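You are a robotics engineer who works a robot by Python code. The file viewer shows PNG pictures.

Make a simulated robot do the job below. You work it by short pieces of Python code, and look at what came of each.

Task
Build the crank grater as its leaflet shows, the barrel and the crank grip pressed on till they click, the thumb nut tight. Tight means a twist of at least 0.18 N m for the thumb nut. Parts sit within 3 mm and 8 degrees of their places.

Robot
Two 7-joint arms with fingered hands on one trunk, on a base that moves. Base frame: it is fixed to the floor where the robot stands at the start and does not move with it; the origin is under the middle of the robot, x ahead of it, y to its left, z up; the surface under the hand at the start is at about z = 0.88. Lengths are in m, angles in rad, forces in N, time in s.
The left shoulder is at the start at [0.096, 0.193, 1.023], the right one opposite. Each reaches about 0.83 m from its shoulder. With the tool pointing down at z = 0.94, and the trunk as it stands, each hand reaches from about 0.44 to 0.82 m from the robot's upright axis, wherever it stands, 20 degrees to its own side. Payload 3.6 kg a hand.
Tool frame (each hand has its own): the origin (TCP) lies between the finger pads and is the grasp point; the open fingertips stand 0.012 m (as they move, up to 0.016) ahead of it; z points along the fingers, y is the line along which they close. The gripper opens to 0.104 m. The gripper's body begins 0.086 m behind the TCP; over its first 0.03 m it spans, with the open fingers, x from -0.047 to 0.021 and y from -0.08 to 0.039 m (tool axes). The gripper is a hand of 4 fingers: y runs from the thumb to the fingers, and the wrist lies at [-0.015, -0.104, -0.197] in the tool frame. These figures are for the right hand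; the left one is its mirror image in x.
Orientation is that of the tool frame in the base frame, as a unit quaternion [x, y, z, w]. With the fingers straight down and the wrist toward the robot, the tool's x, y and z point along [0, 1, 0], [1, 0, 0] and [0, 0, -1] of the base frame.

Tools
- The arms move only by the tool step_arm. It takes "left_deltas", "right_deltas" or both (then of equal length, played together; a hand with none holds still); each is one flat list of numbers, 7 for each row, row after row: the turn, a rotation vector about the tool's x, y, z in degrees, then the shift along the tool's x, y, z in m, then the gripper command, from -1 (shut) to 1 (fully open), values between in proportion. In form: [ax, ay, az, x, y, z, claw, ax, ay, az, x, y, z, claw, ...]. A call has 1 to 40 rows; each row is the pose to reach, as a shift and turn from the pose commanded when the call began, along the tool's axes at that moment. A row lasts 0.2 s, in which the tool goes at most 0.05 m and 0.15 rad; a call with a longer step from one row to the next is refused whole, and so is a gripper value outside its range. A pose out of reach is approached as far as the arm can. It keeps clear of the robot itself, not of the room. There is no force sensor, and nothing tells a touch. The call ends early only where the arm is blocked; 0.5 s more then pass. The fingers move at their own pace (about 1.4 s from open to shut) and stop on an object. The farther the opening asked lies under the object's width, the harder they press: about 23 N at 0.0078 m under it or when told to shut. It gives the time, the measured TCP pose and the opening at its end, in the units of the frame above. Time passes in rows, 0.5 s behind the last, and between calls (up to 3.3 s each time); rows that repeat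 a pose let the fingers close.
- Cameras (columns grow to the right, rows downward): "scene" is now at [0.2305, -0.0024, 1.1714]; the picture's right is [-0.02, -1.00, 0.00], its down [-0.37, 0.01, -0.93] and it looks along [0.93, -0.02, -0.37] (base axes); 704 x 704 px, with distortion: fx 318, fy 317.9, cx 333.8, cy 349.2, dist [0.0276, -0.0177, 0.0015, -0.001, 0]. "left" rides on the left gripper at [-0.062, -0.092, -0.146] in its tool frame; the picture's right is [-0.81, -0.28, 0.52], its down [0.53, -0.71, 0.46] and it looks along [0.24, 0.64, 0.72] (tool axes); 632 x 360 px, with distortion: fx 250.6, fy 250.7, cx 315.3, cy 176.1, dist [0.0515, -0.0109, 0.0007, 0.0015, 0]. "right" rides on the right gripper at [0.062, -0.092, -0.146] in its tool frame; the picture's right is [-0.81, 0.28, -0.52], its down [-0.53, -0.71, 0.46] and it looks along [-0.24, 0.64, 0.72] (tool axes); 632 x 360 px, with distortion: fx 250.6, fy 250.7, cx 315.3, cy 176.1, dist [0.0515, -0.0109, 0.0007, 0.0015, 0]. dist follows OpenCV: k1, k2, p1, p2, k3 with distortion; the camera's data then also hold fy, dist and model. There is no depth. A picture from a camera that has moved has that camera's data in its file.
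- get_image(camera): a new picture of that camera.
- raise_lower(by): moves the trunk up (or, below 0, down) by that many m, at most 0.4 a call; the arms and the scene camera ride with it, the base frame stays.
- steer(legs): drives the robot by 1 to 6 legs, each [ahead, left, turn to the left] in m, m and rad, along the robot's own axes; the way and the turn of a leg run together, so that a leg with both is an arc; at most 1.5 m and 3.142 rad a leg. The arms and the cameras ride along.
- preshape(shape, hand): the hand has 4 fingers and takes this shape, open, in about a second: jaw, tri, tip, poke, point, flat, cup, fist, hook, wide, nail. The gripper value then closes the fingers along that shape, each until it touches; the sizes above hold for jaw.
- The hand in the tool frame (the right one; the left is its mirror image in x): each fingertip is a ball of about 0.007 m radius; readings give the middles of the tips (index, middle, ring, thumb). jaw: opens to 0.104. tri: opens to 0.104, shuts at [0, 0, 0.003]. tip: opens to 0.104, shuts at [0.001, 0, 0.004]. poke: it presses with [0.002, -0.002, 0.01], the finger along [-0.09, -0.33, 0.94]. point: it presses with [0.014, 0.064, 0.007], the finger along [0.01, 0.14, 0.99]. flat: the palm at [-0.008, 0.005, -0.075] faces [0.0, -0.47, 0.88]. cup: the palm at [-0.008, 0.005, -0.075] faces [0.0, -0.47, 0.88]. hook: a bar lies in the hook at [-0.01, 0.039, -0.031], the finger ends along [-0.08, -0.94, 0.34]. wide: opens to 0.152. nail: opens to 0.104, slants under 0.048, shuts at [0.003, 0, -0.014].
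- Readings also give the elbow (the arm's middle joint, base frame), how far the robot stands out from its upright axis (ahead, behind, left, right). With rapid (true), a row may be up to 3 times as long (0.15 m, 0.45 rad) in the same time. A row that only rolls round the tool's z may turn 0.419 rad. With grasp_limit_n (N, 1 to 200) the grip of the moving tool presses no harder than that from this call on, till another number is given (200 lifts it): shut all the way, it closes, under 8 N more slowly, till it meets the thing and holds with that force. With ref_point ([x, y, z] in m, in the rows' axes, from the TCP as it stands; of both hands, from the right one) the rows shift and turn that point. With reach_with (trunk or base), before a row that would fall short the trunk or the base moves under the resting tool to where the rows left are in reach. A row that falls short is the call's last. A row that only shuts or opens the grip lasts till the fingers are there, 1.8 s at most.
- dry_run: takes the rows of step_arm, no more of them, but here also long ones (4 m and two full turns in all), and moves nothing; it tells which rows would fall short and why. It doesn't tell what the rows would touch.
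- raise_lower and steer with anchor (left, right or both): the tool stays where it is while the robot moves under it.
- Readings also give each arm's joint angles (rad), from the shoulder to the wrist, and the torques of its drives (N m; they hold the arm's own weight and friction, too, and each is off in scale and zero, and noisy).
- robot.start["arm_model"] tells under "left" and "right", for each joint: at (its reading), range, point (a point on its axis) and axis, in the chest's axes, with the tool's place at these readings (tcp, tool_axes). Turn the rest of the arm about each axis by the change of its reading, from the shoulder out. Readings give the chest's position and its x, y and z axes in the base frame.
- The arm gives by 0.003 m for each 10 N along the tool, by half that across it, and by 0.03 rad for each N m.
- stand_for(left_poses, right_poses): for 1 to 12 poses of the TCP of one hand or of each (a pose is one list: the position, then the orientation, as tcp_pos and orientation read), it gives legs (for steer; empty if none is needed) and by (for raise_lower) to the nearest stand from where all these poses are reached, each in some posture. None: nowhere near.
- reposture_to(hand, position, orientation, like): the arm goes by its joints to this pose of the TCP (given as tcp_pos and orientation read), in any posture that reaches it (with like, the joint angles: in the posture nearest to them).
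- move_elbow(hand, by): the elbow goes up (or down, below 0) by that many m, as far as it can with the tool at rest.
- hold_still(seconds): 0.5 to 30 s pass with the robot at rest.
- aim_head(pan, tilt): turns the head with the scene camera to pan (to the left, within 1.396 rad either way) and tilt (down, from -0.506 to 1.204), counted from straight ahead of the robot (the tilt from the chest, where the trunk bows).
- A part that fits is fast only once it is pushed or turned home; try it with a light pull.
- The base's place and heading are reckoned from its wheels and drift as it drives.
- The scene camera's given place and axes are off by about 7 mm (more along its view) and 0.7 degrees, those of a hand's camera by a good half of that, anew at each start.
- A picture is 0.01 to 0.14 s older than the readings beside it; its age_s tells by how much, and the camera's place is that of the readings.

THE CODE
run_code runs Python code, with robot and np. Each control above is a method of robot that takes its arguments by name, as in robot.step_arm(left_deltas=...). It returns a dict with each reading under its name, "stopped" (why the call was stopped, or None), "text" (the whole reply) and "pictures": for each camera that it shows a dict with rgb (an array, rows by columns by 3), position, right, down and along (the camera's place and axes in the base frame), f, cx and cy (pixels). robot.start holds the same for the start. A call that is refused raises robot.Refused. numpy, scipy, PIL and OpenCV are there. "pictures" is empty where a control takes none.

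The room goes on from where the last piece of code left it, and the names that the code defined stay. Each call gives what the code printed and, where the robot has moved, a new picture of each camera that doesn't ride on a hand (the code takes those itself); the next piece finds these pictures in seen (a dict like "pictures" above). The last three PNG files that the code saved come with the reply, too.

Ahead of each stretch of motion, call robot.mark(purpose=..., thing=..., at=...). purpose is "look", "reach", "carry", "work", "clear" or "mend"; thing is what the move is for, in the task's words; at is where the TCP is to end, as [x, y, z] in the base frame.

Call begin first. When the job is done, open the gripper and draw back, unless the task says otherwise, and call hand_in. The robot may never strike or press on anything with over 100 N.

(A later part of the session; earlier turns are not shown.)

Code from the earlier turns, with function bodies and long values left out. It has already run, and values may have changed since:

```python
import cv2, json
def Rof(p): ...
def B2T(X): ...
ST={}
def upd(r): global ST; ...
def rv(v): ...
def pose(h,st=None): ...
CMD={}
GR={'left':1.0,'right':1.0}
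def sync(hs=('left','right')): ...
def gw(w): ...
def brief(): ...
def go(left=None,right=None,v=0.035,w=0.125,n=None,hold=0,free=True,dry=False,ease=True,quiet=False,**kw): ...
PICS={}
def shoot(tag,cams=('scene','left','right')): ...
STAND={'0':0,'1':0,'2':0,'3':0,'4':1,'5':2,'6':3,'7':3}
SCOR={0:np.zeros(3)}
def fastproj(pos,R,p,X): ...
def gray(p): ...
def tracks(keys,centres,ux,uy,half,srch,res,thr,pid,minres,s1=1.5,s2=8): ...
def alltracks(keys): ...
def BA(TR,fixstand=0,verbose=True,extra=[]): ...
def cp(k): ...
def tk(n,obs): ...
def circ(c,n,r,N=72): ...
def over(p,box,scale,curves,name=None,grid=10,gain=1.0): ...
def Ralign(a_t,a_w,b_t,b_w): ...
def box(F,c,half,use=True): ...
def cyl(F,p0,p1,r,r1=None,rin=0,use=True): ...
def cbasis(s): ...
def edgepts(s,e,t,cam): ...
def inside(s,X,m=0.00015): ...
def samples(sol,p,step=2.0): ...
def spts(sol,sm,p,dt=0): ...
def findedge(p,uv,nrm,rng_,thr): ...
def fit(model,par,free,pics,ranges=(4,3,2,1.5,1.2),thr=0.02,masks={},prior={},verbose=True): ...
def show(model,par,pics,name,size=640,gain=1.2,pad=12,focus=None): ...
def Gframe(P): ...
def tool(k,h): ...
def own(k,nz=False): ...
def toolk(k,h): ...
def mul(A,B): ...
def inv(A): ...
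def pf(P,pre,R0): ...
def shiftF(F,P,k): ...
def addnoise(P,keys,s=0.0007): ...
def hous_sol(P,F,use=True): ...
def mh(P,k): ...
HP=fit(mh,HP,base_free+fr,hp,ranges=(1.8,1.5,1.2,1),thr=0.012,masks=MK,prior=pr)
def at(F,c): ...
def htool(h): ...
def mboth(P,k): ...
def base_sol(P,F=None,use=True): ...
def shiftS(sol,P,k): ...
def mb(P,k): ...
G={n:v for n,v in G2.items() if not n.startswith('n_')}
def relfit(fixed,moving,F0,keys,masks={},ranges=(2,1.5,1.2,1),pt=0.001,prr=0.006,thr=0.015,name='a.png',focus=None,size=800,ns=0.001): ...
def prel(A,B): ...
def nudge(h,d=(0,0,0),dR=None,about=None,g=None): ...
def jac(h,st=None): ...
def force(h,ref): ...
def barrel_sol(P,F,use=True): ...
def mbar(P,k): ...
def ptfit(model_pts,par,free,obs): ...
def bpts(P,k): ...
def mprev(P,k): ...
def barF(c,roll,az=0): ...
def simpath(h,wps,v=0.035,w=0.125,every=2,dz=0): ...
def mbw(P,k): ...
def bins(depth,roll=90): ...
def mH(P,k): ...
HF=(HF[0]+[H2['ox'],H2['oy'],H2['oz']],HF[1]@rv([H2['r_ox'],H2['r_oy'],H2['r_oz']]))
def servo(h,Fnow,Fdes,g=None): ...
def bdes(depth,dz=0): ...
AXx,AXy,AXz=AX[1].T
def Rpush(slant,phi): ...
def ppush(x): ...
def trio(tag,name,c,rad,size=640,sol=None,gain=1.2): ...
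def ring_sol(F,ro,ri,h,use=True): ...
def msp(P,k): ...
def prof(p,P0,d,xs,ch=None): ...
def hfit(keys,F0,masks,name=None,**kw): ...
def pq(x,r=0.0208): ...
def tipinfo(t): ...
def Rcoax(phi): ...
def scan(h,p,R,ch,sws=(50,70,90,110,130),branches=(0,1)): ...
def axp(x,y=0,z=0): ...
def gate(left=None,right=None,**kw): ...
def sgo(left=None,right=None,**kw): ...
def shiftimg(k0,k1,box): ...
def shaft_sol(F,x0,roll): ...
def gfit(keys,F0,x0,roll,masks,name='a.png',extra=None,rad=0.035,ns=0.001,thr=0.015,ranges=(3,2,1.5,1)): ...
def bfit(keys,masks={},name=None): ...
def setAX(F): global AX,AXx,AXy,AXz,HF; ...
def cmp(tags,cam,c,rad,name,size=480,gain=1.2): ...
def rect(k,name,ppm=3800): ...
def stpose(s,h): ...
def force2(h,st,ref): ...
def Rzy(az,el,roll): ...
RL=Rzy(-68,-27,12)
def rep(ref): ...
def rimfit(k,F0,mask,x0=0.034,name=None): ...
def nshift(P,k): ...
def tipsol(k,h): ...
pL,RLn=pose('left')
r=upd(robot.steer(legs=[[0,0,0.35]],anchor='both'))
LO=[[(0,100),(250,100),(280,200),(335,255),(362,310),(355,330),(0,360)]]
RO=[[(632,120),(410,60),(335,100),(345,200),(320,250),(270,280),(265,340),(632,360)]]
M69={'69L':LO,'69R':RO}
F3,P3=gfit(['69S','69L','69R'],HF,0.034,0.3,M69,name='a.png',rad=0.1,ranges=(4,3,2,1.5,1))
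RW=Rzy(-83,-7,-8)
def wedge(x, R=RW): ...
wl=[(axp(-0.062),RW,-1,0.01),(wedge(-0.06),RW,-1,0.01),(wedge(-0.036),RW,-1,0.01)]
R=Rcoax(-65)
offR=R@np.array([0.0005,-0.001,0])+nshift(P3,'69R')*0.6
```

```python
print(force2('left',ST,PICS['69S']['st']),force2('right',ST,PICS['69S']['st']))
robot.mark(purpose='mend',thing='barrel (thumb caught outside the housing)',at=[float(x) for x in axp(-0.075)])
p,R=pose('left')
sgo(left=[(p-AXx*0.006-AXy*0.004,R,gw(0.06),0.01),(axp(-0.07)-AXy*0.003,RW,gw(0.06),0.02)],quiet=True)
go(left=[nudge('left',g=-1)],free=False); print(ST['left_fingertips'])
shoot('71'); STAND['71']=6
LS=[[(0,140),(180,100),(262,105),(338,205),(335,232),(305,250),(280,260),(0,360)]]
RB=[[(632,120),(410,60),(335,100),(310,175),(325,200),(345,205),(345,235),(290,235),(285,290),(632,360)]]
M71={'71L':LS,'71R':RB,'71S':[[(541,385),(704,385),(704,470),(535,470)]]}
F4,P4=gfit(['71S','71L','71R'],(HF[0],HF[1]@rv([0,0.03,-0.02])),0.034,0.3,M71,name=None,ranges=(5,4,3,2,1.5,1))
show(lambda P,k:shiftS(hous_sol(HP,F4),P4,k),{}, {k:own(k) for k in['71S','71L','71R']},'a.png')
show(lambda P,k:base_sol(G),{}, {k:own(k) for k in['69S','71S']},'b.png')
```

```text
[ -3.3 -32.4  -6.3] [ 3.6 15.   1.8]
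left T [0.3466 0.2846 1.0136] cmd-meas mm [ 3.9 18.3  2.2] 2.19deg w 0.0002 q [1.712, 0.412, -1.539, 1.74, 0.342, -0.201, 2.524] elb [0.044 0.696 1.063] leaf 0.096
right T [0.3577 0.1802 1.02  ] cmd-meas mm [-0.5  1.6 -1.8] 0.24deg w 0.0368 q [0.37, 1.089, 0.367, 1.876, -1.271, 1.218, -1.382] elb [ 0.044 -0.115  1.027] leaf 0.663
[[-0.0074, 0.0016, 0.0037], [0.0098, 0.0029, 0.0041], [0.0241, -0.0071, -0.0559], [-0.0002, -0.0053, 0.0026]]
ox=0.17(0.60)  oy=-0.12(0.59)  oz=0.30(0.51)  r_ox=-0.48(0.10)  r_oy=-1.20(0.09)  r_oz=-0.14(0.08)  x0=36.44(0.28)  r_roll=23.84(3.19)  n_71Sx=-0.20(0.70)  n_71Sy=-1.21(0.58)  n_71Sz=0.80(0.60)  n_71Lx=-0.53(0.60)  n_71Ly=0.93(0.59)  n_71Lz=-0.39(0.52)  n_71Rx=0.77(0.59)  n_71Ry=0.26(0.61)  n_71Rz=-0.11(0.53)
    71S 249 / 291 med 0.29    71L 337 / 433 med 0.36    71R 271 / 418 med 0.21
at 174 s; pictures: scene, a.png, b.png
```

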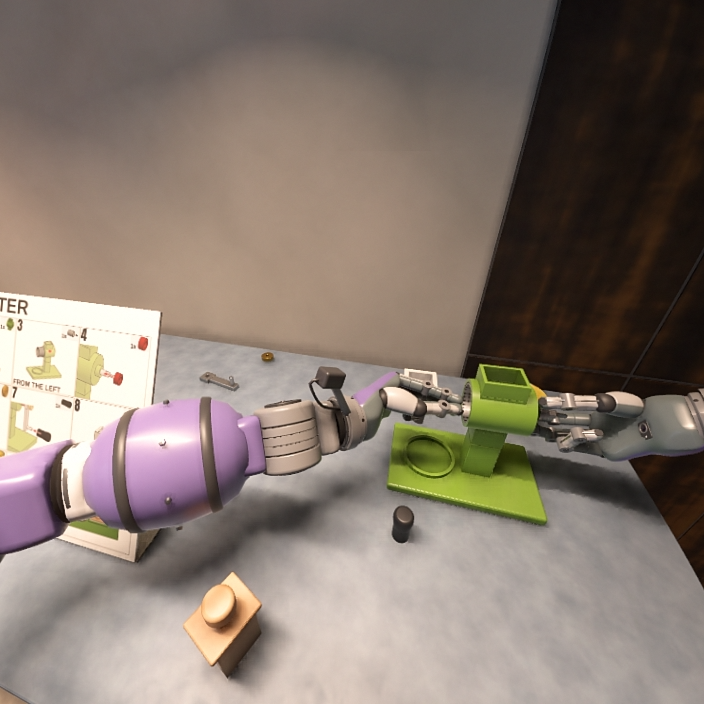

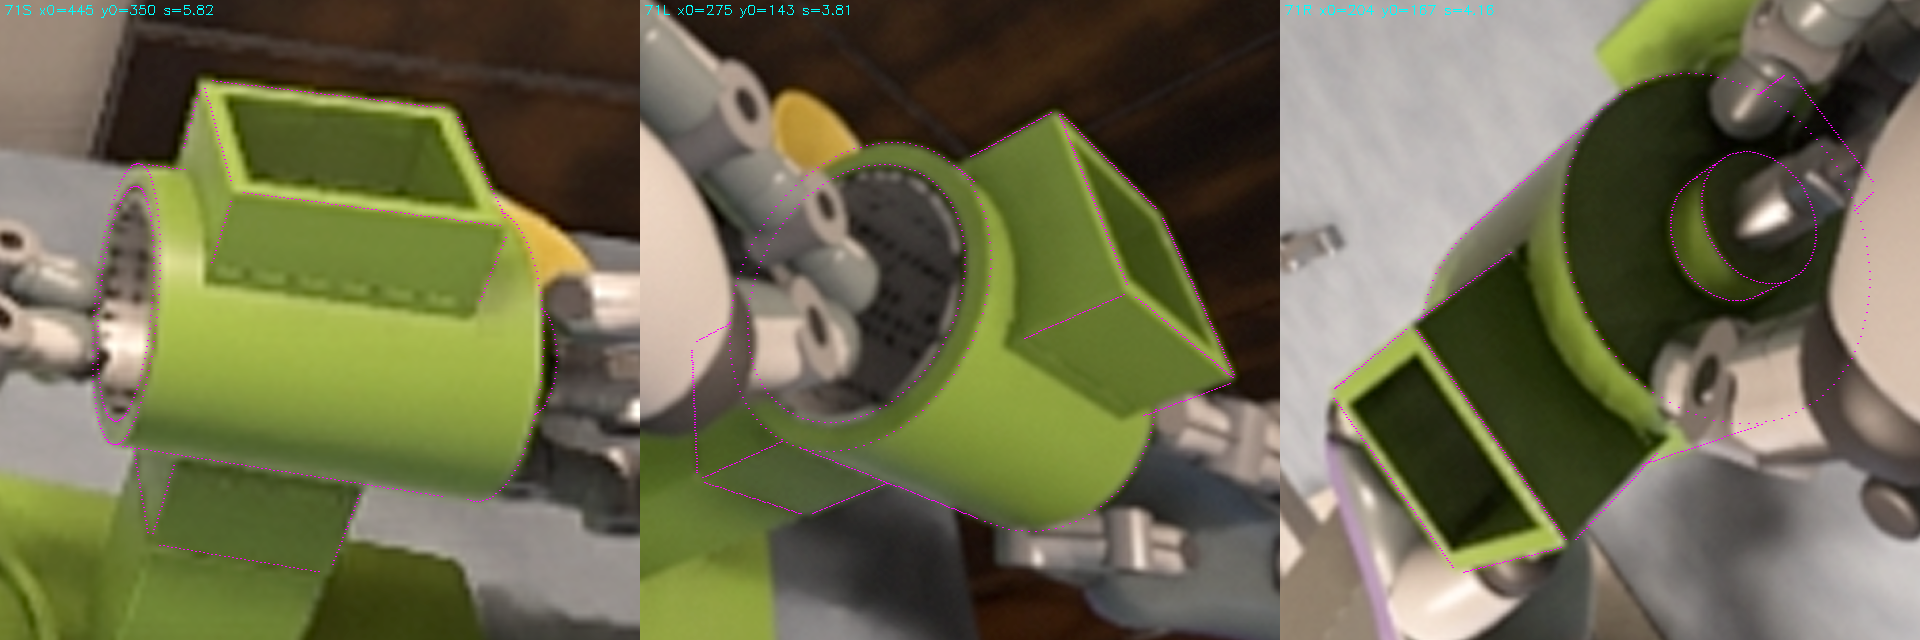

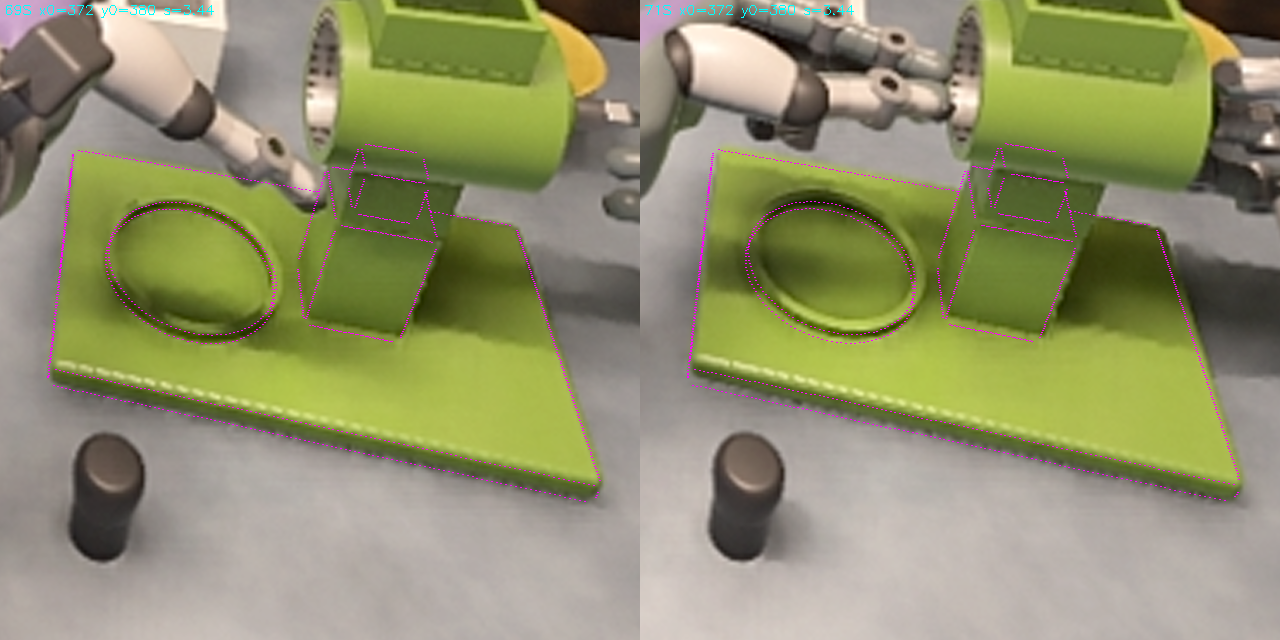

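```python
sync(['left'])
print(force2('left',ST,PICS['69S']['st']),force2('right',ST,PICS['69S']['st']))
def unwrap(k,F,th0,th1,r=0.0243,x0=-0.045,x1=-0.02,W=400,H=500):
    p=own(k); th=np.radians(np.linspace(th0,th1,H)); xs=np.linspace(x0,x1,W)
    X=F[0]+np.stack(np.broadcast_arrays(xs[None,:],r*np.cos(th)[:,None],HP['ah']+r*np.sin(th)[:,None]),-1)@F[1].T
    uv=fastproj(p['position'],Rof(p),p,X.reshape(-1,3))[0].reshape(H,W,2).astype(np.float32)
    im=cv2.remap(p['rgb'],uv[...,0],uv[...,1],cv2.INTER_CUBIC)
    for x in np.arange(x0,x1,0.005): cv2.line(im,(int((x-x0)/(x1-x0)*(W-1)),0),(int((x-x0)/(x1-x0)*(W-1)),12),(0,255,255),1)
    cv2.putText(im,k,(4,30),0,.6,(0,255,255),1); return im
cmp(['69','70','71'],'L',axp(-0.035),0.036,'a.png',640,gain=1.5)
cmp(['69','70','71'],'S',axp(-0.035),0.036,'b.png',640,gain=1.3)
cmp(['69','70','71'],'R',axp(0.06),0.025,'c.png',640,gain=1.6)
```

```text
[-4.6  1.4  0.4] [ 1.4  5.  -1.1]
at 174 s; pictures: a.png, b.png, c.png
```

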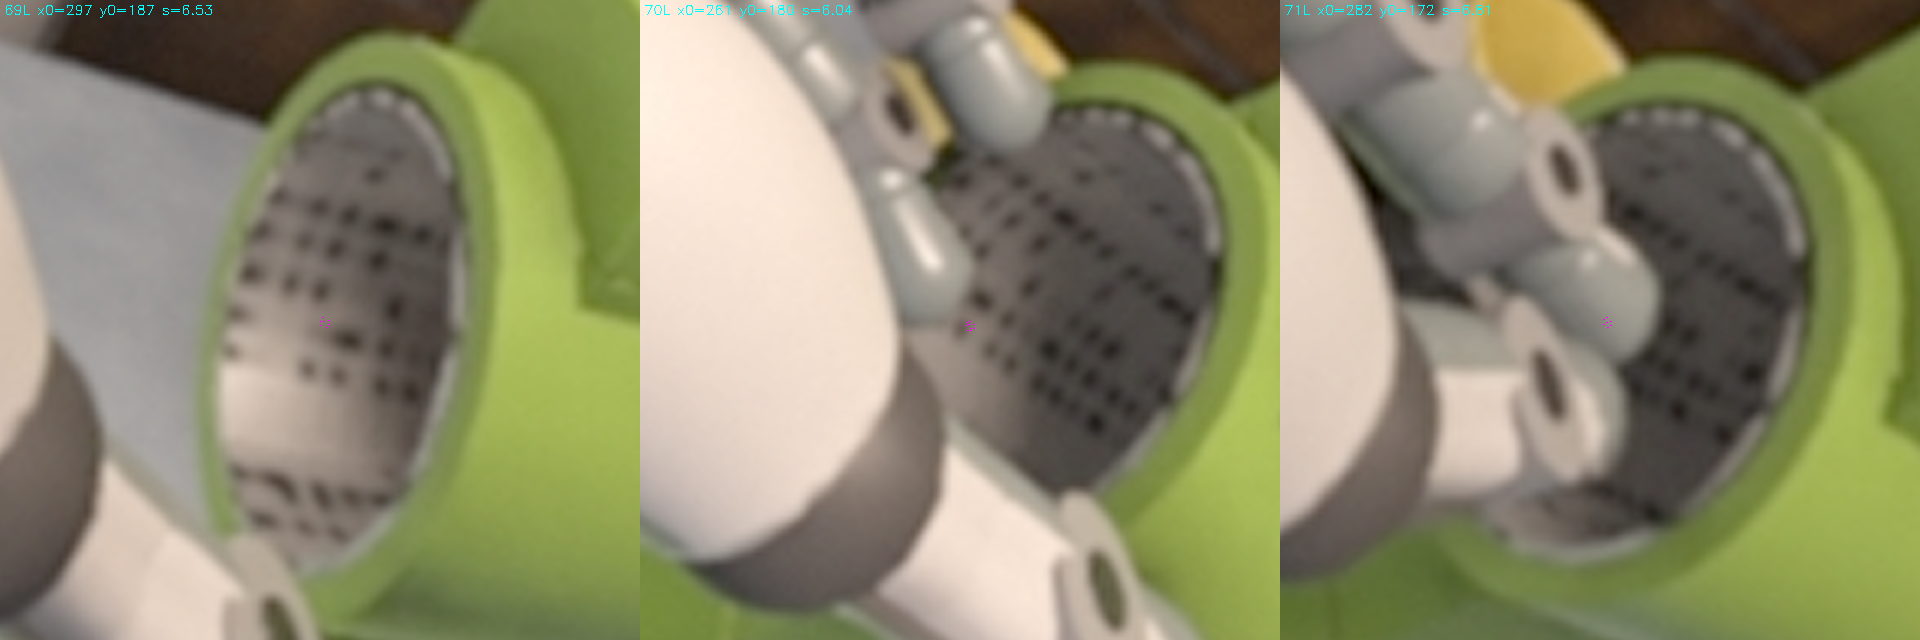

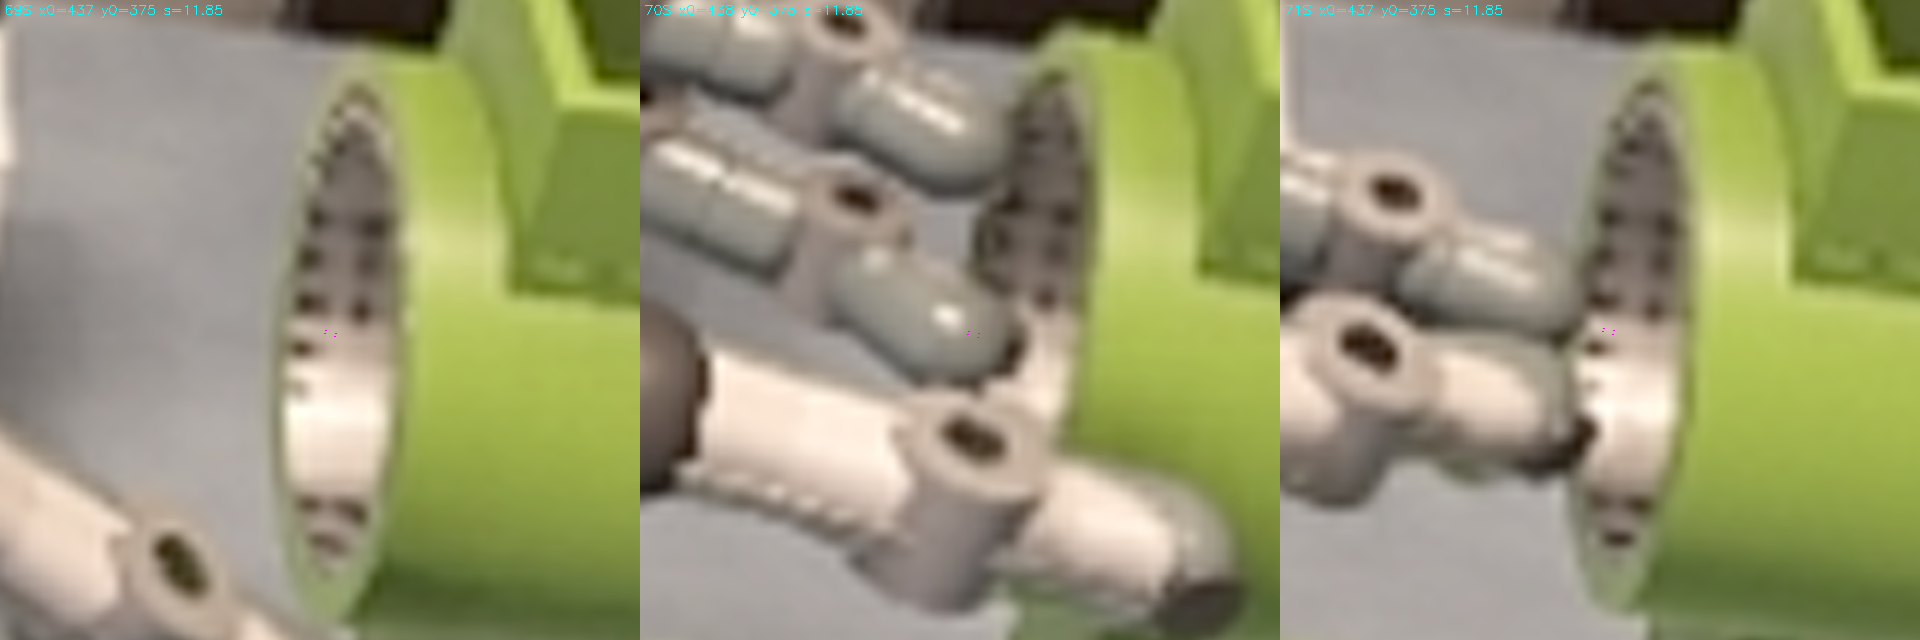

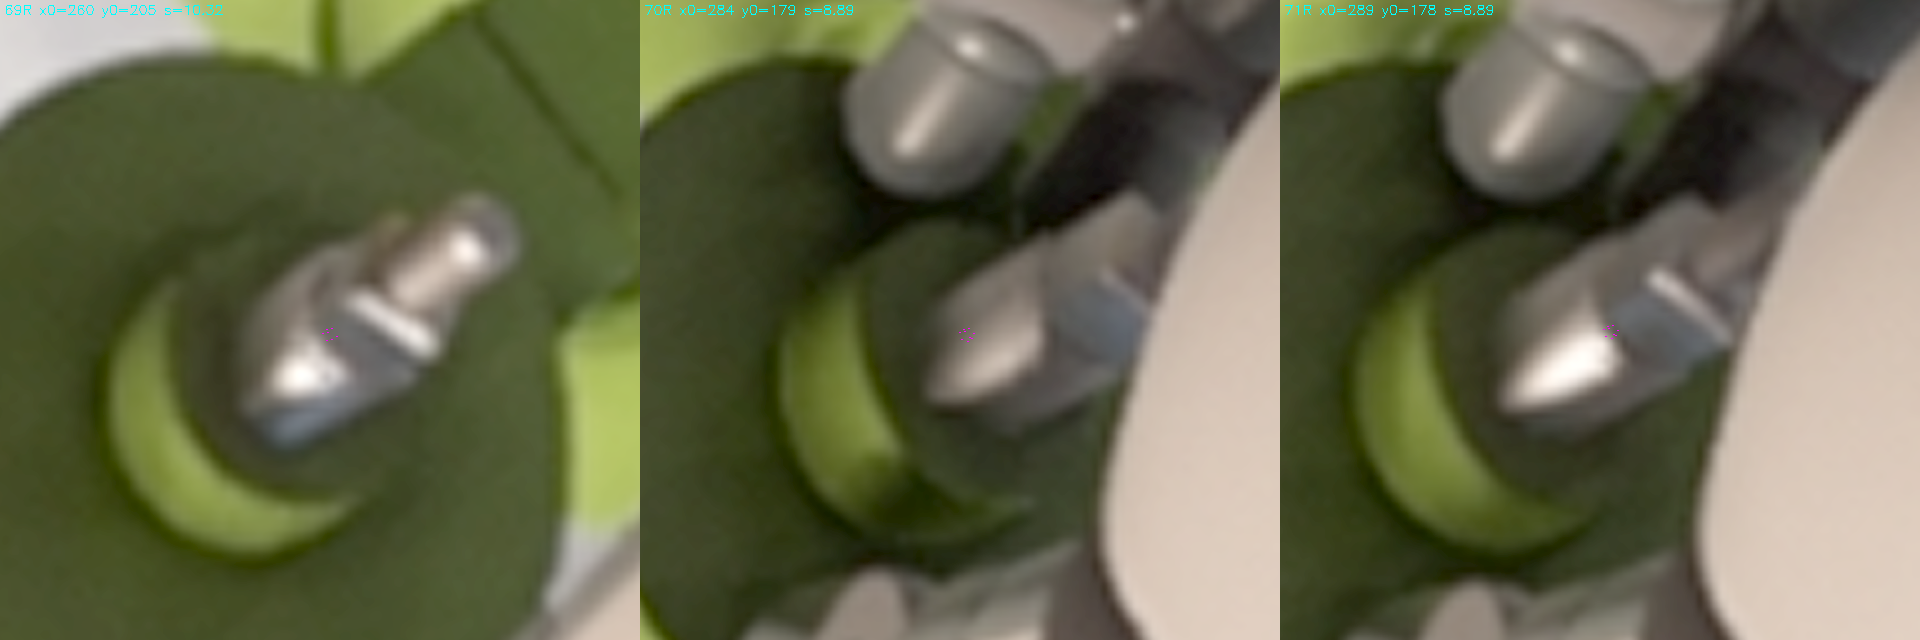

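```python
setAX(F4)
robot.mark(purpose='work',thing='barrel (press till it clicks)',at=[float(x) for x in wedge(-0.033)])
ref71=ST
w1=servo('left',toolk('71L','left'),(axp(-0.046)+nshift(P4,'71L'),RW)); w2=servo('left',toolk('71L','left'),(wedge(-0.043)+nshift(P4,'71L'),RW))
sgo(left=[(*w1,0.006),(*w2,0.008)],right=[nudge('right',d=AXx*0.001,g=-1)],free=False,grasp_limit_n=15,quiet=True)
rep(ref71); print(ST['left_fingertips'],ST['right_fingertips']); brief()
shoot('72'); STAND['72']=6
trio('72','a.png',axp(-0.035),0.05); trio('72','b.png',axp(0.05),0.04)
```

```text
AX [0.3564 0.2324 1.0173] dir [0.6  0.49]
   left [0.3562 0.2502 1.0147] F [ 3.5 -5.2 -0.6] w 0.0002
   right [0.3552 0.18   1.0196] F [ 0.1 -2.1  0.2] w 0.022
[[-0.0103, 0.0035, 0.0039], [0.0085, -0.0017, 0.0015], [0.0248, -0.0037, -0.0662], [-0.0023, -0.0001, 0.0008]] [[0.0089, 0.0177, 0.0039], [-0.009, 0.0165, 0.003], [-0.0246, -0.0049, -0.0653], [0.0013, -0.0132, 0.0016]]
left T [0.3562 0.2502 1.0147] cmd-meas mm [ 1.5  0.3 -0.7] 0.25deg w 0.0002 q [1.651, 0.304, -1.477, 1.698, 0.298, -0.302, 2.503] elb [0.059 0.666 1.044] leaf 0.102
right T [0.3552 0.18   1.0196] cmd-meas mm [ 2.   0.8 -1.4] 0.08deg w 0.022 q [0.372, 1.089, 0.365, 1.874, -1.267, 1.222, -1.386] elb [ 0.046 -0.115  1.027] leaf 0.663
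at 176 s; pictures: scene, a.png, b.png
```

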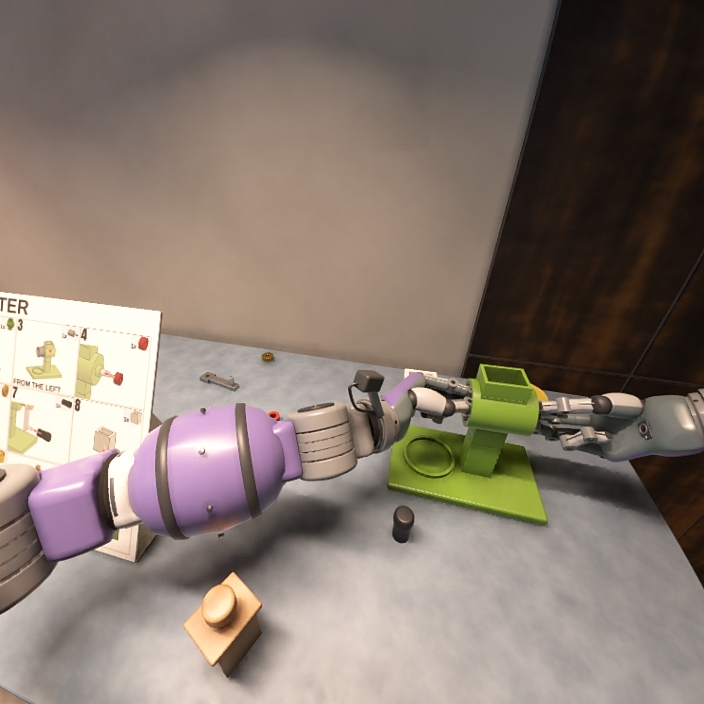

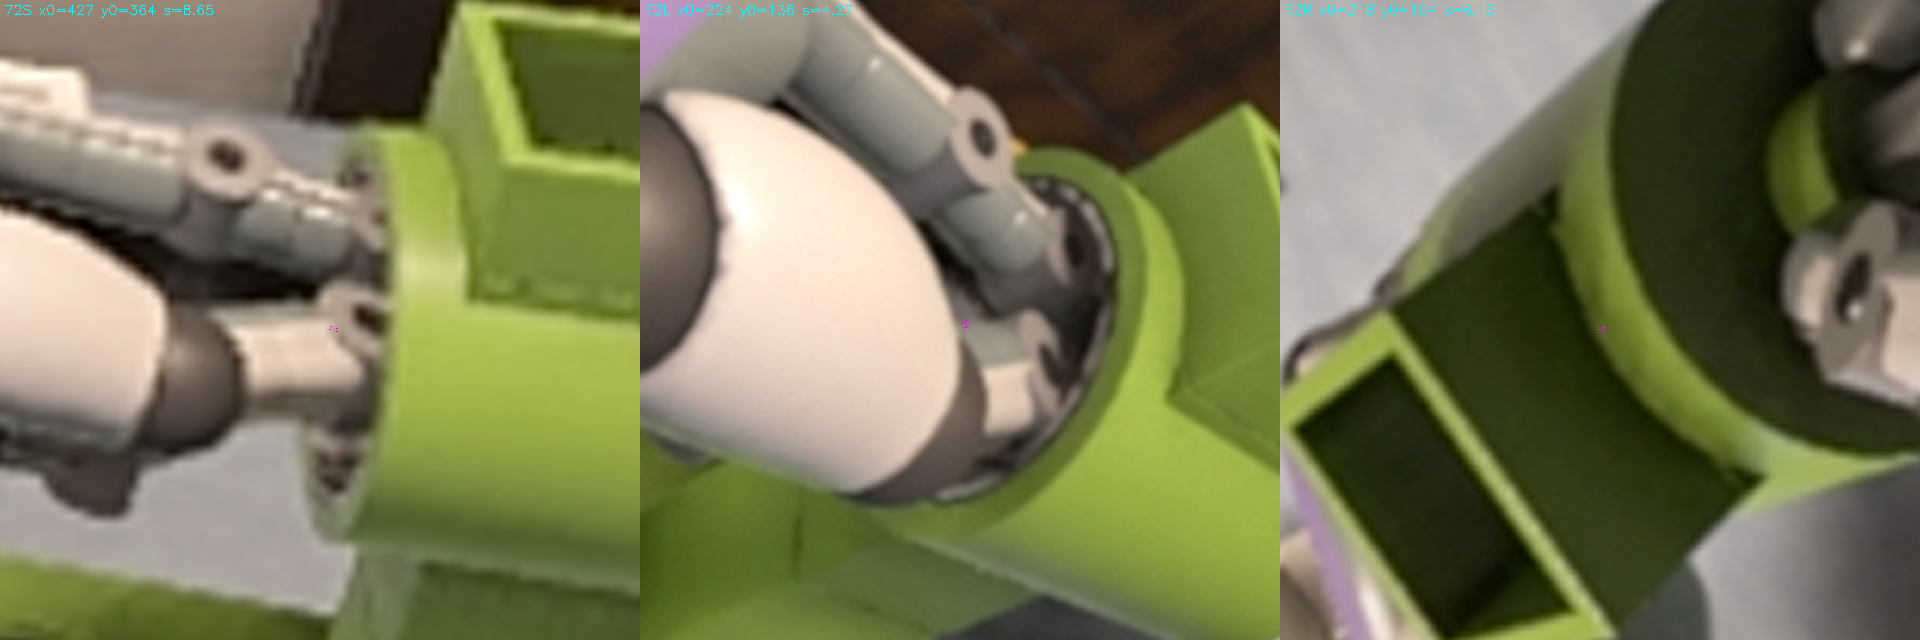

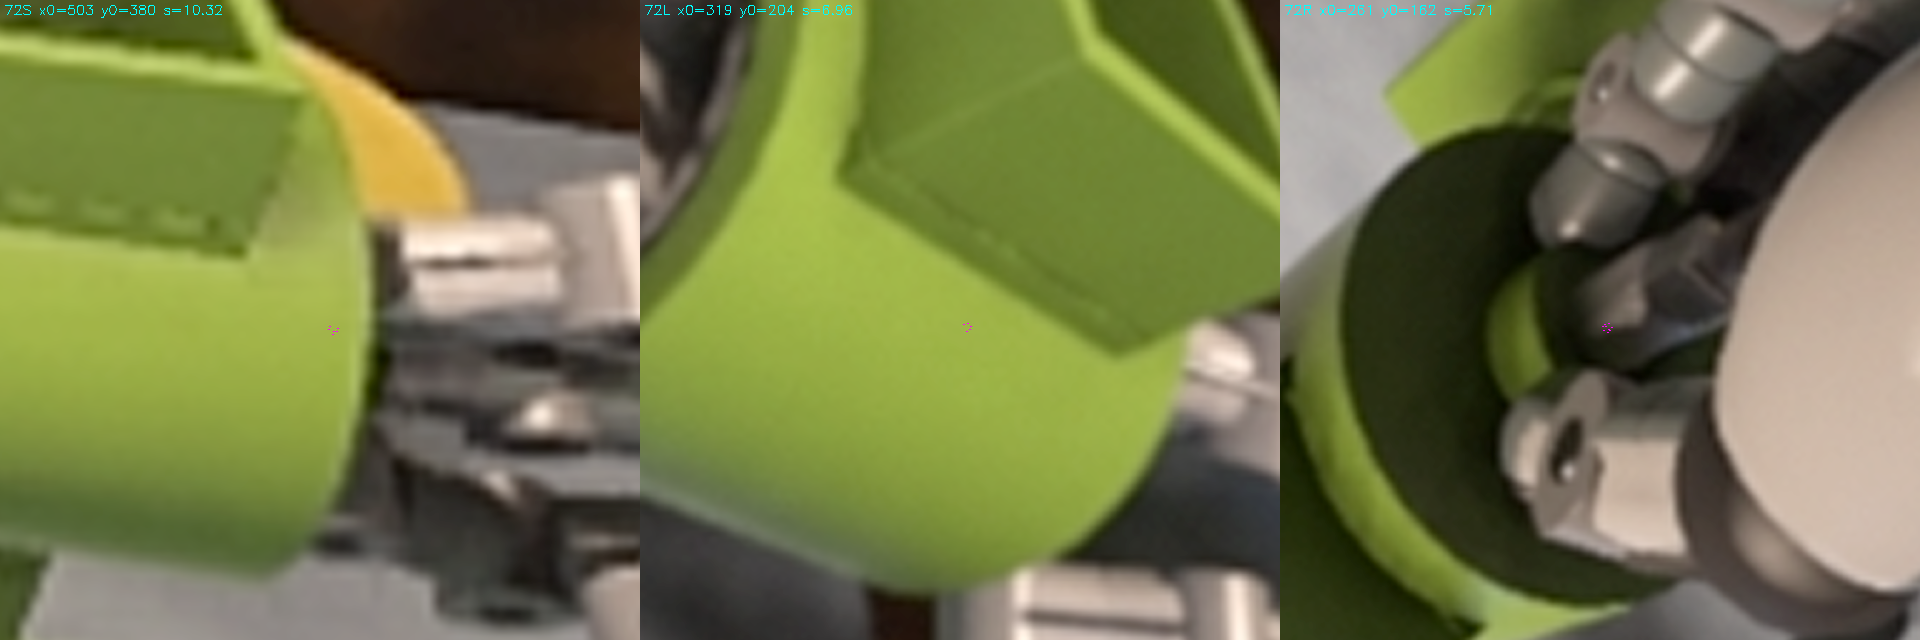

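```python
refL=ST; refR=PICS['69S']['st']; tags=[]; n=73; FL=0; FR=3
for d in(0.010,0.005,0.005,0.005,0.005):
    dr=float(np.clip((FL+ (6 if FL>3 else 2)-FR)/3300,-0.001,0.003))
    go(left=[nudge('left',d=AXx*d)],right=[nudge('right',d=-AXx*dr)],free=False,n=2,v=0.005,quiet=True)
    fl=force2('left',ST,refL); fr=force2('right',ST,refR); FL=-fl[1]; FR=fr[1]; t=str(n); n+=1; shoot(t); STAND[t]=6; tags.append(t)
    print(t,B2T(pose('left')[0]),fl,np.round((B2T(CMD['left'][0])-B2T(pose('left')[0]))*1e3,1),'| R',B2T(pose('right')[0]),fr,ST['left_fingertips'][0],ST['left_fingertips'][3])
    if FL>24 or abs(fl[0])>12 or abs(fl[2])>12: break
cmp(['72']+tags,'L',axp(-0.035),0.036,'a.png',600,gain=1.5)
cmp(['72']+tags,'R',axp(0.06),0.025,'c.png',600,gain=1.8)
```

```text
73 [0.3582 0.2477 1.0162] [-0.2 -9.  -1.5] [-0.4 -7.2 -2.1] | R [0.3559 0.179  1.0186] [2.9 7.1 1. ] [-0.0083, 0.0044, 0.0046] [-0.0005, -0.0004, 0.0014]
74 [0.3589 0.2462 1.0143] [  1.3 -15.6  -1.3] [ -1.  -10.6  -0.1] | R [0.3559 0.1791 1.0185] [ 3.8 10.6  1.7] [-0.0083, 0.0044, 0.0046] [-0.0025, -0.0001, 0.0012]
75 [0.3597 0.2439 1.015 ] [  3.  -23.1  -3.1] [ -1.8 -13.4  -0.8] | R [0.356  0.1793 1.0188] [ 3.4 16.8  1.6] [-0.0098, 0.0045, 0.0044] [-0.0008, 0.0015, 0.0009]
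76 [0.3601 0.2438 1.0151] [  5.1 -32.1  -3.7] [ -2.2 -18.2  -0.8] | R [0.3563 0.1795 1.0188] [ 5.6 24.  -0.4] [-0.0098, 0.0045, 0.0044] [-0.0008, 0.0015, 0.0009]
at 180 s; pictures: scene, a.png, c.png
```

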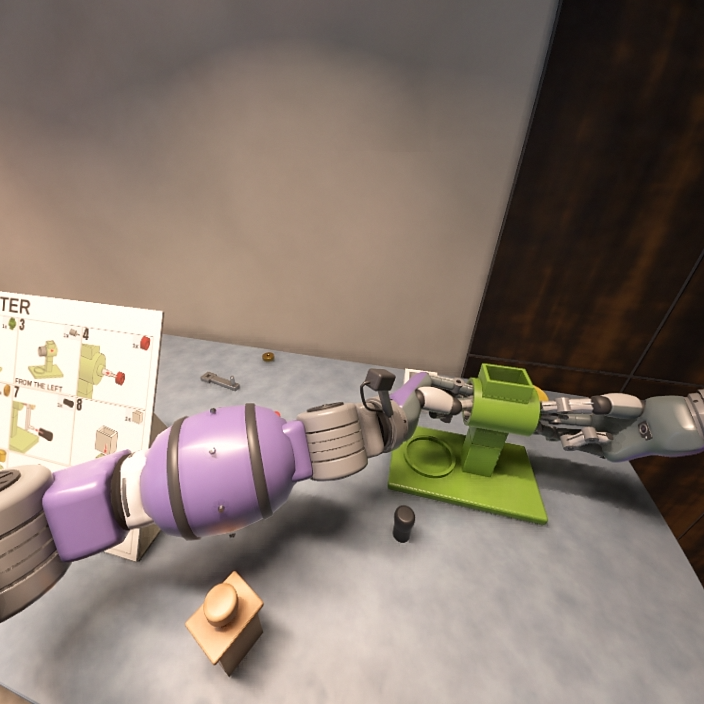

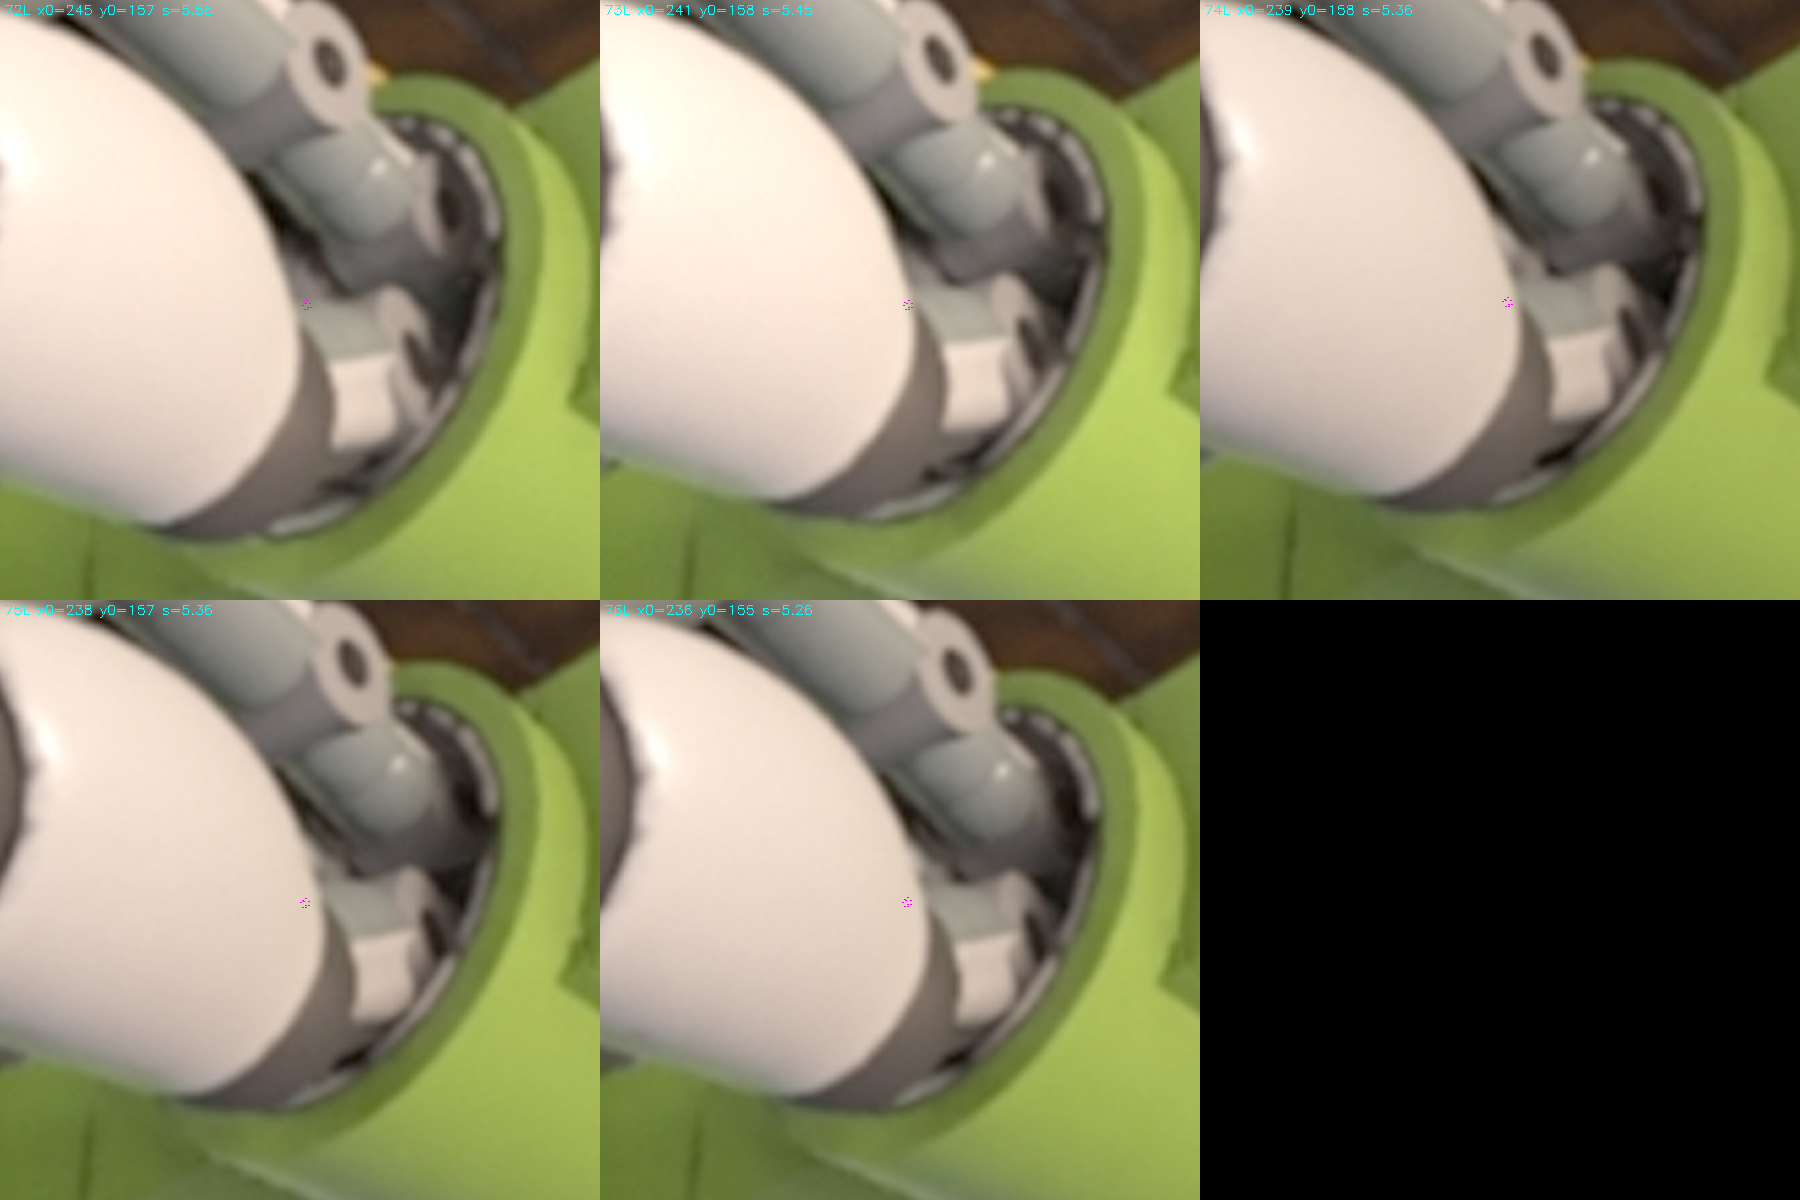

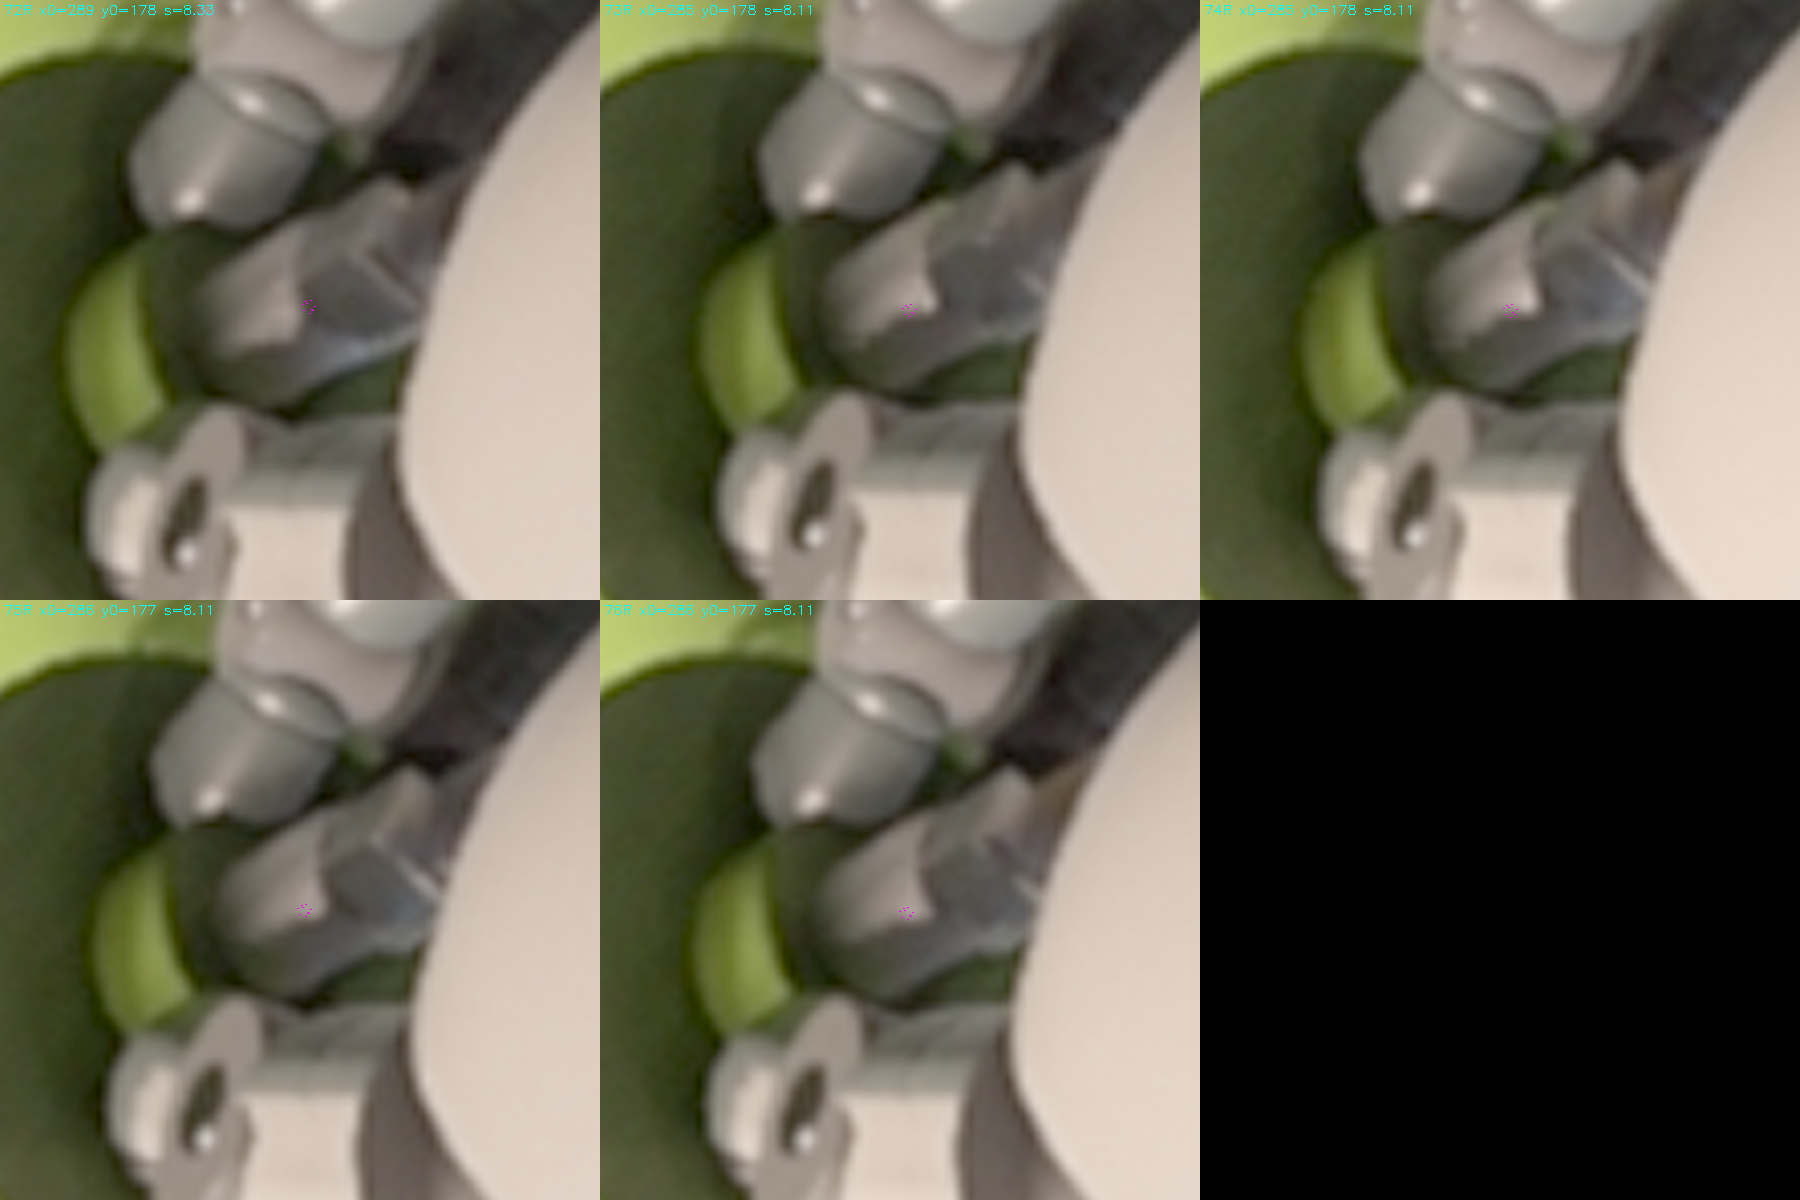

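```python
go(left=[nudge('left',d=AXx*0.005)],right=[nudge('right',d=-AXx*0.0035)],free=False,n=2,v=0.005,quiet=True)
shoot('77'); STAND['77']=6; print(B2T(pose('left')[0]),force2('left',ST,refL),B2T(pose('right')[0]),force2('right',ST,refR)); brief()
dl=(CMD['left'][0]-pose('left')[0])@AXx; dr=(CMD['right'][0]-pose('right')[0])@AXx; print(dl,dr)
go(left=[nudge('left',d=-AXx*(dl+0.001))],right=[nudge('right',d=-AXx*dr)],free=False,n=4,quiet=True)
shoot('78'); STAND['78']=6; print(B2T(pose('left')[0]),force2('left',ST,refL),B2T(pose('right')[0]),force2('right',ST,refR))
go(left=[nudge('left',d=-AXx*0.016)],free=False,v=0.005,quiet=True)
shoot('79'); STAND['79']=6; print(B2T(pose('left')[0]),force2('left',ST,refL),B2T(pose('right')[0]),force2('right',ST,refR)); brief()
cmp(['77','78','79'],'L',axp(-0.035),0.036,'a.png',600,gain=1.5)
cmp(['72','76','77','78','79'],'R',axp(0.06),0.025,'c.png',600,gain=1.8)
```

```text
[0.3602 0.2443 1.0141] [  8.5 -43.6  -3.3] [0.3566 0.1799 1.0186] [ 7.  32.  -0.6]
left T [0.3602 0.2443 1.0141] cmd-meas mm [ -2.2 -23.7   0.2] 1.67deg w 0.0002 q [1.634, 0.269, -1.454, 1.684, 0.291, -0.358, 2.492] elb [0.06  0.657 1.039] leaf 0.106
right T [0.3566 0.1799 1.0186] cmd-meas mm [ 0.4 12.5 -0.5] 0.64deg w 0.0226 q [0.37, 1.089, 0.363, 1.873, -1.274, 1.215, -1.375] elb [ 0.043 -0.114  1.028] leaf 0.662
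0.023664986589656697 -0.012519405826565652
[0.3577 0.2456 1.0155] [-2.7  2.5 -0.9] [0.355  0.179  1.0179] [1.3 2.1 1.2]
[0.3581 0.2605 1.0158] [-2.   3.7  0.7] [0.355  0.179  1.0178] [ 1.7  2.2 -0.4]
left T [0.3581 0.2605 1.0158] cmd-meas mm [-0.6  0.7 -1.8] 0.16deg w 0.0002 q [1.674, 0.33, -1.496, 1.703, 0.304, -0.284, 2.525] elb [0.056 0.674 1.051] leaf 0.101
right T [0.355  0.179  1.0178] cmd-meas mm [2.2 0.9 0.4] 0.09deg w 0.0213 q [0.367, 1.089, 0.372, 1.874, -1.265, 1.222, -1.388] elb [ 0.044 -0.114  1.028] leaf 0.663
at 183 s; pictures: scene, a.png, c.png
```

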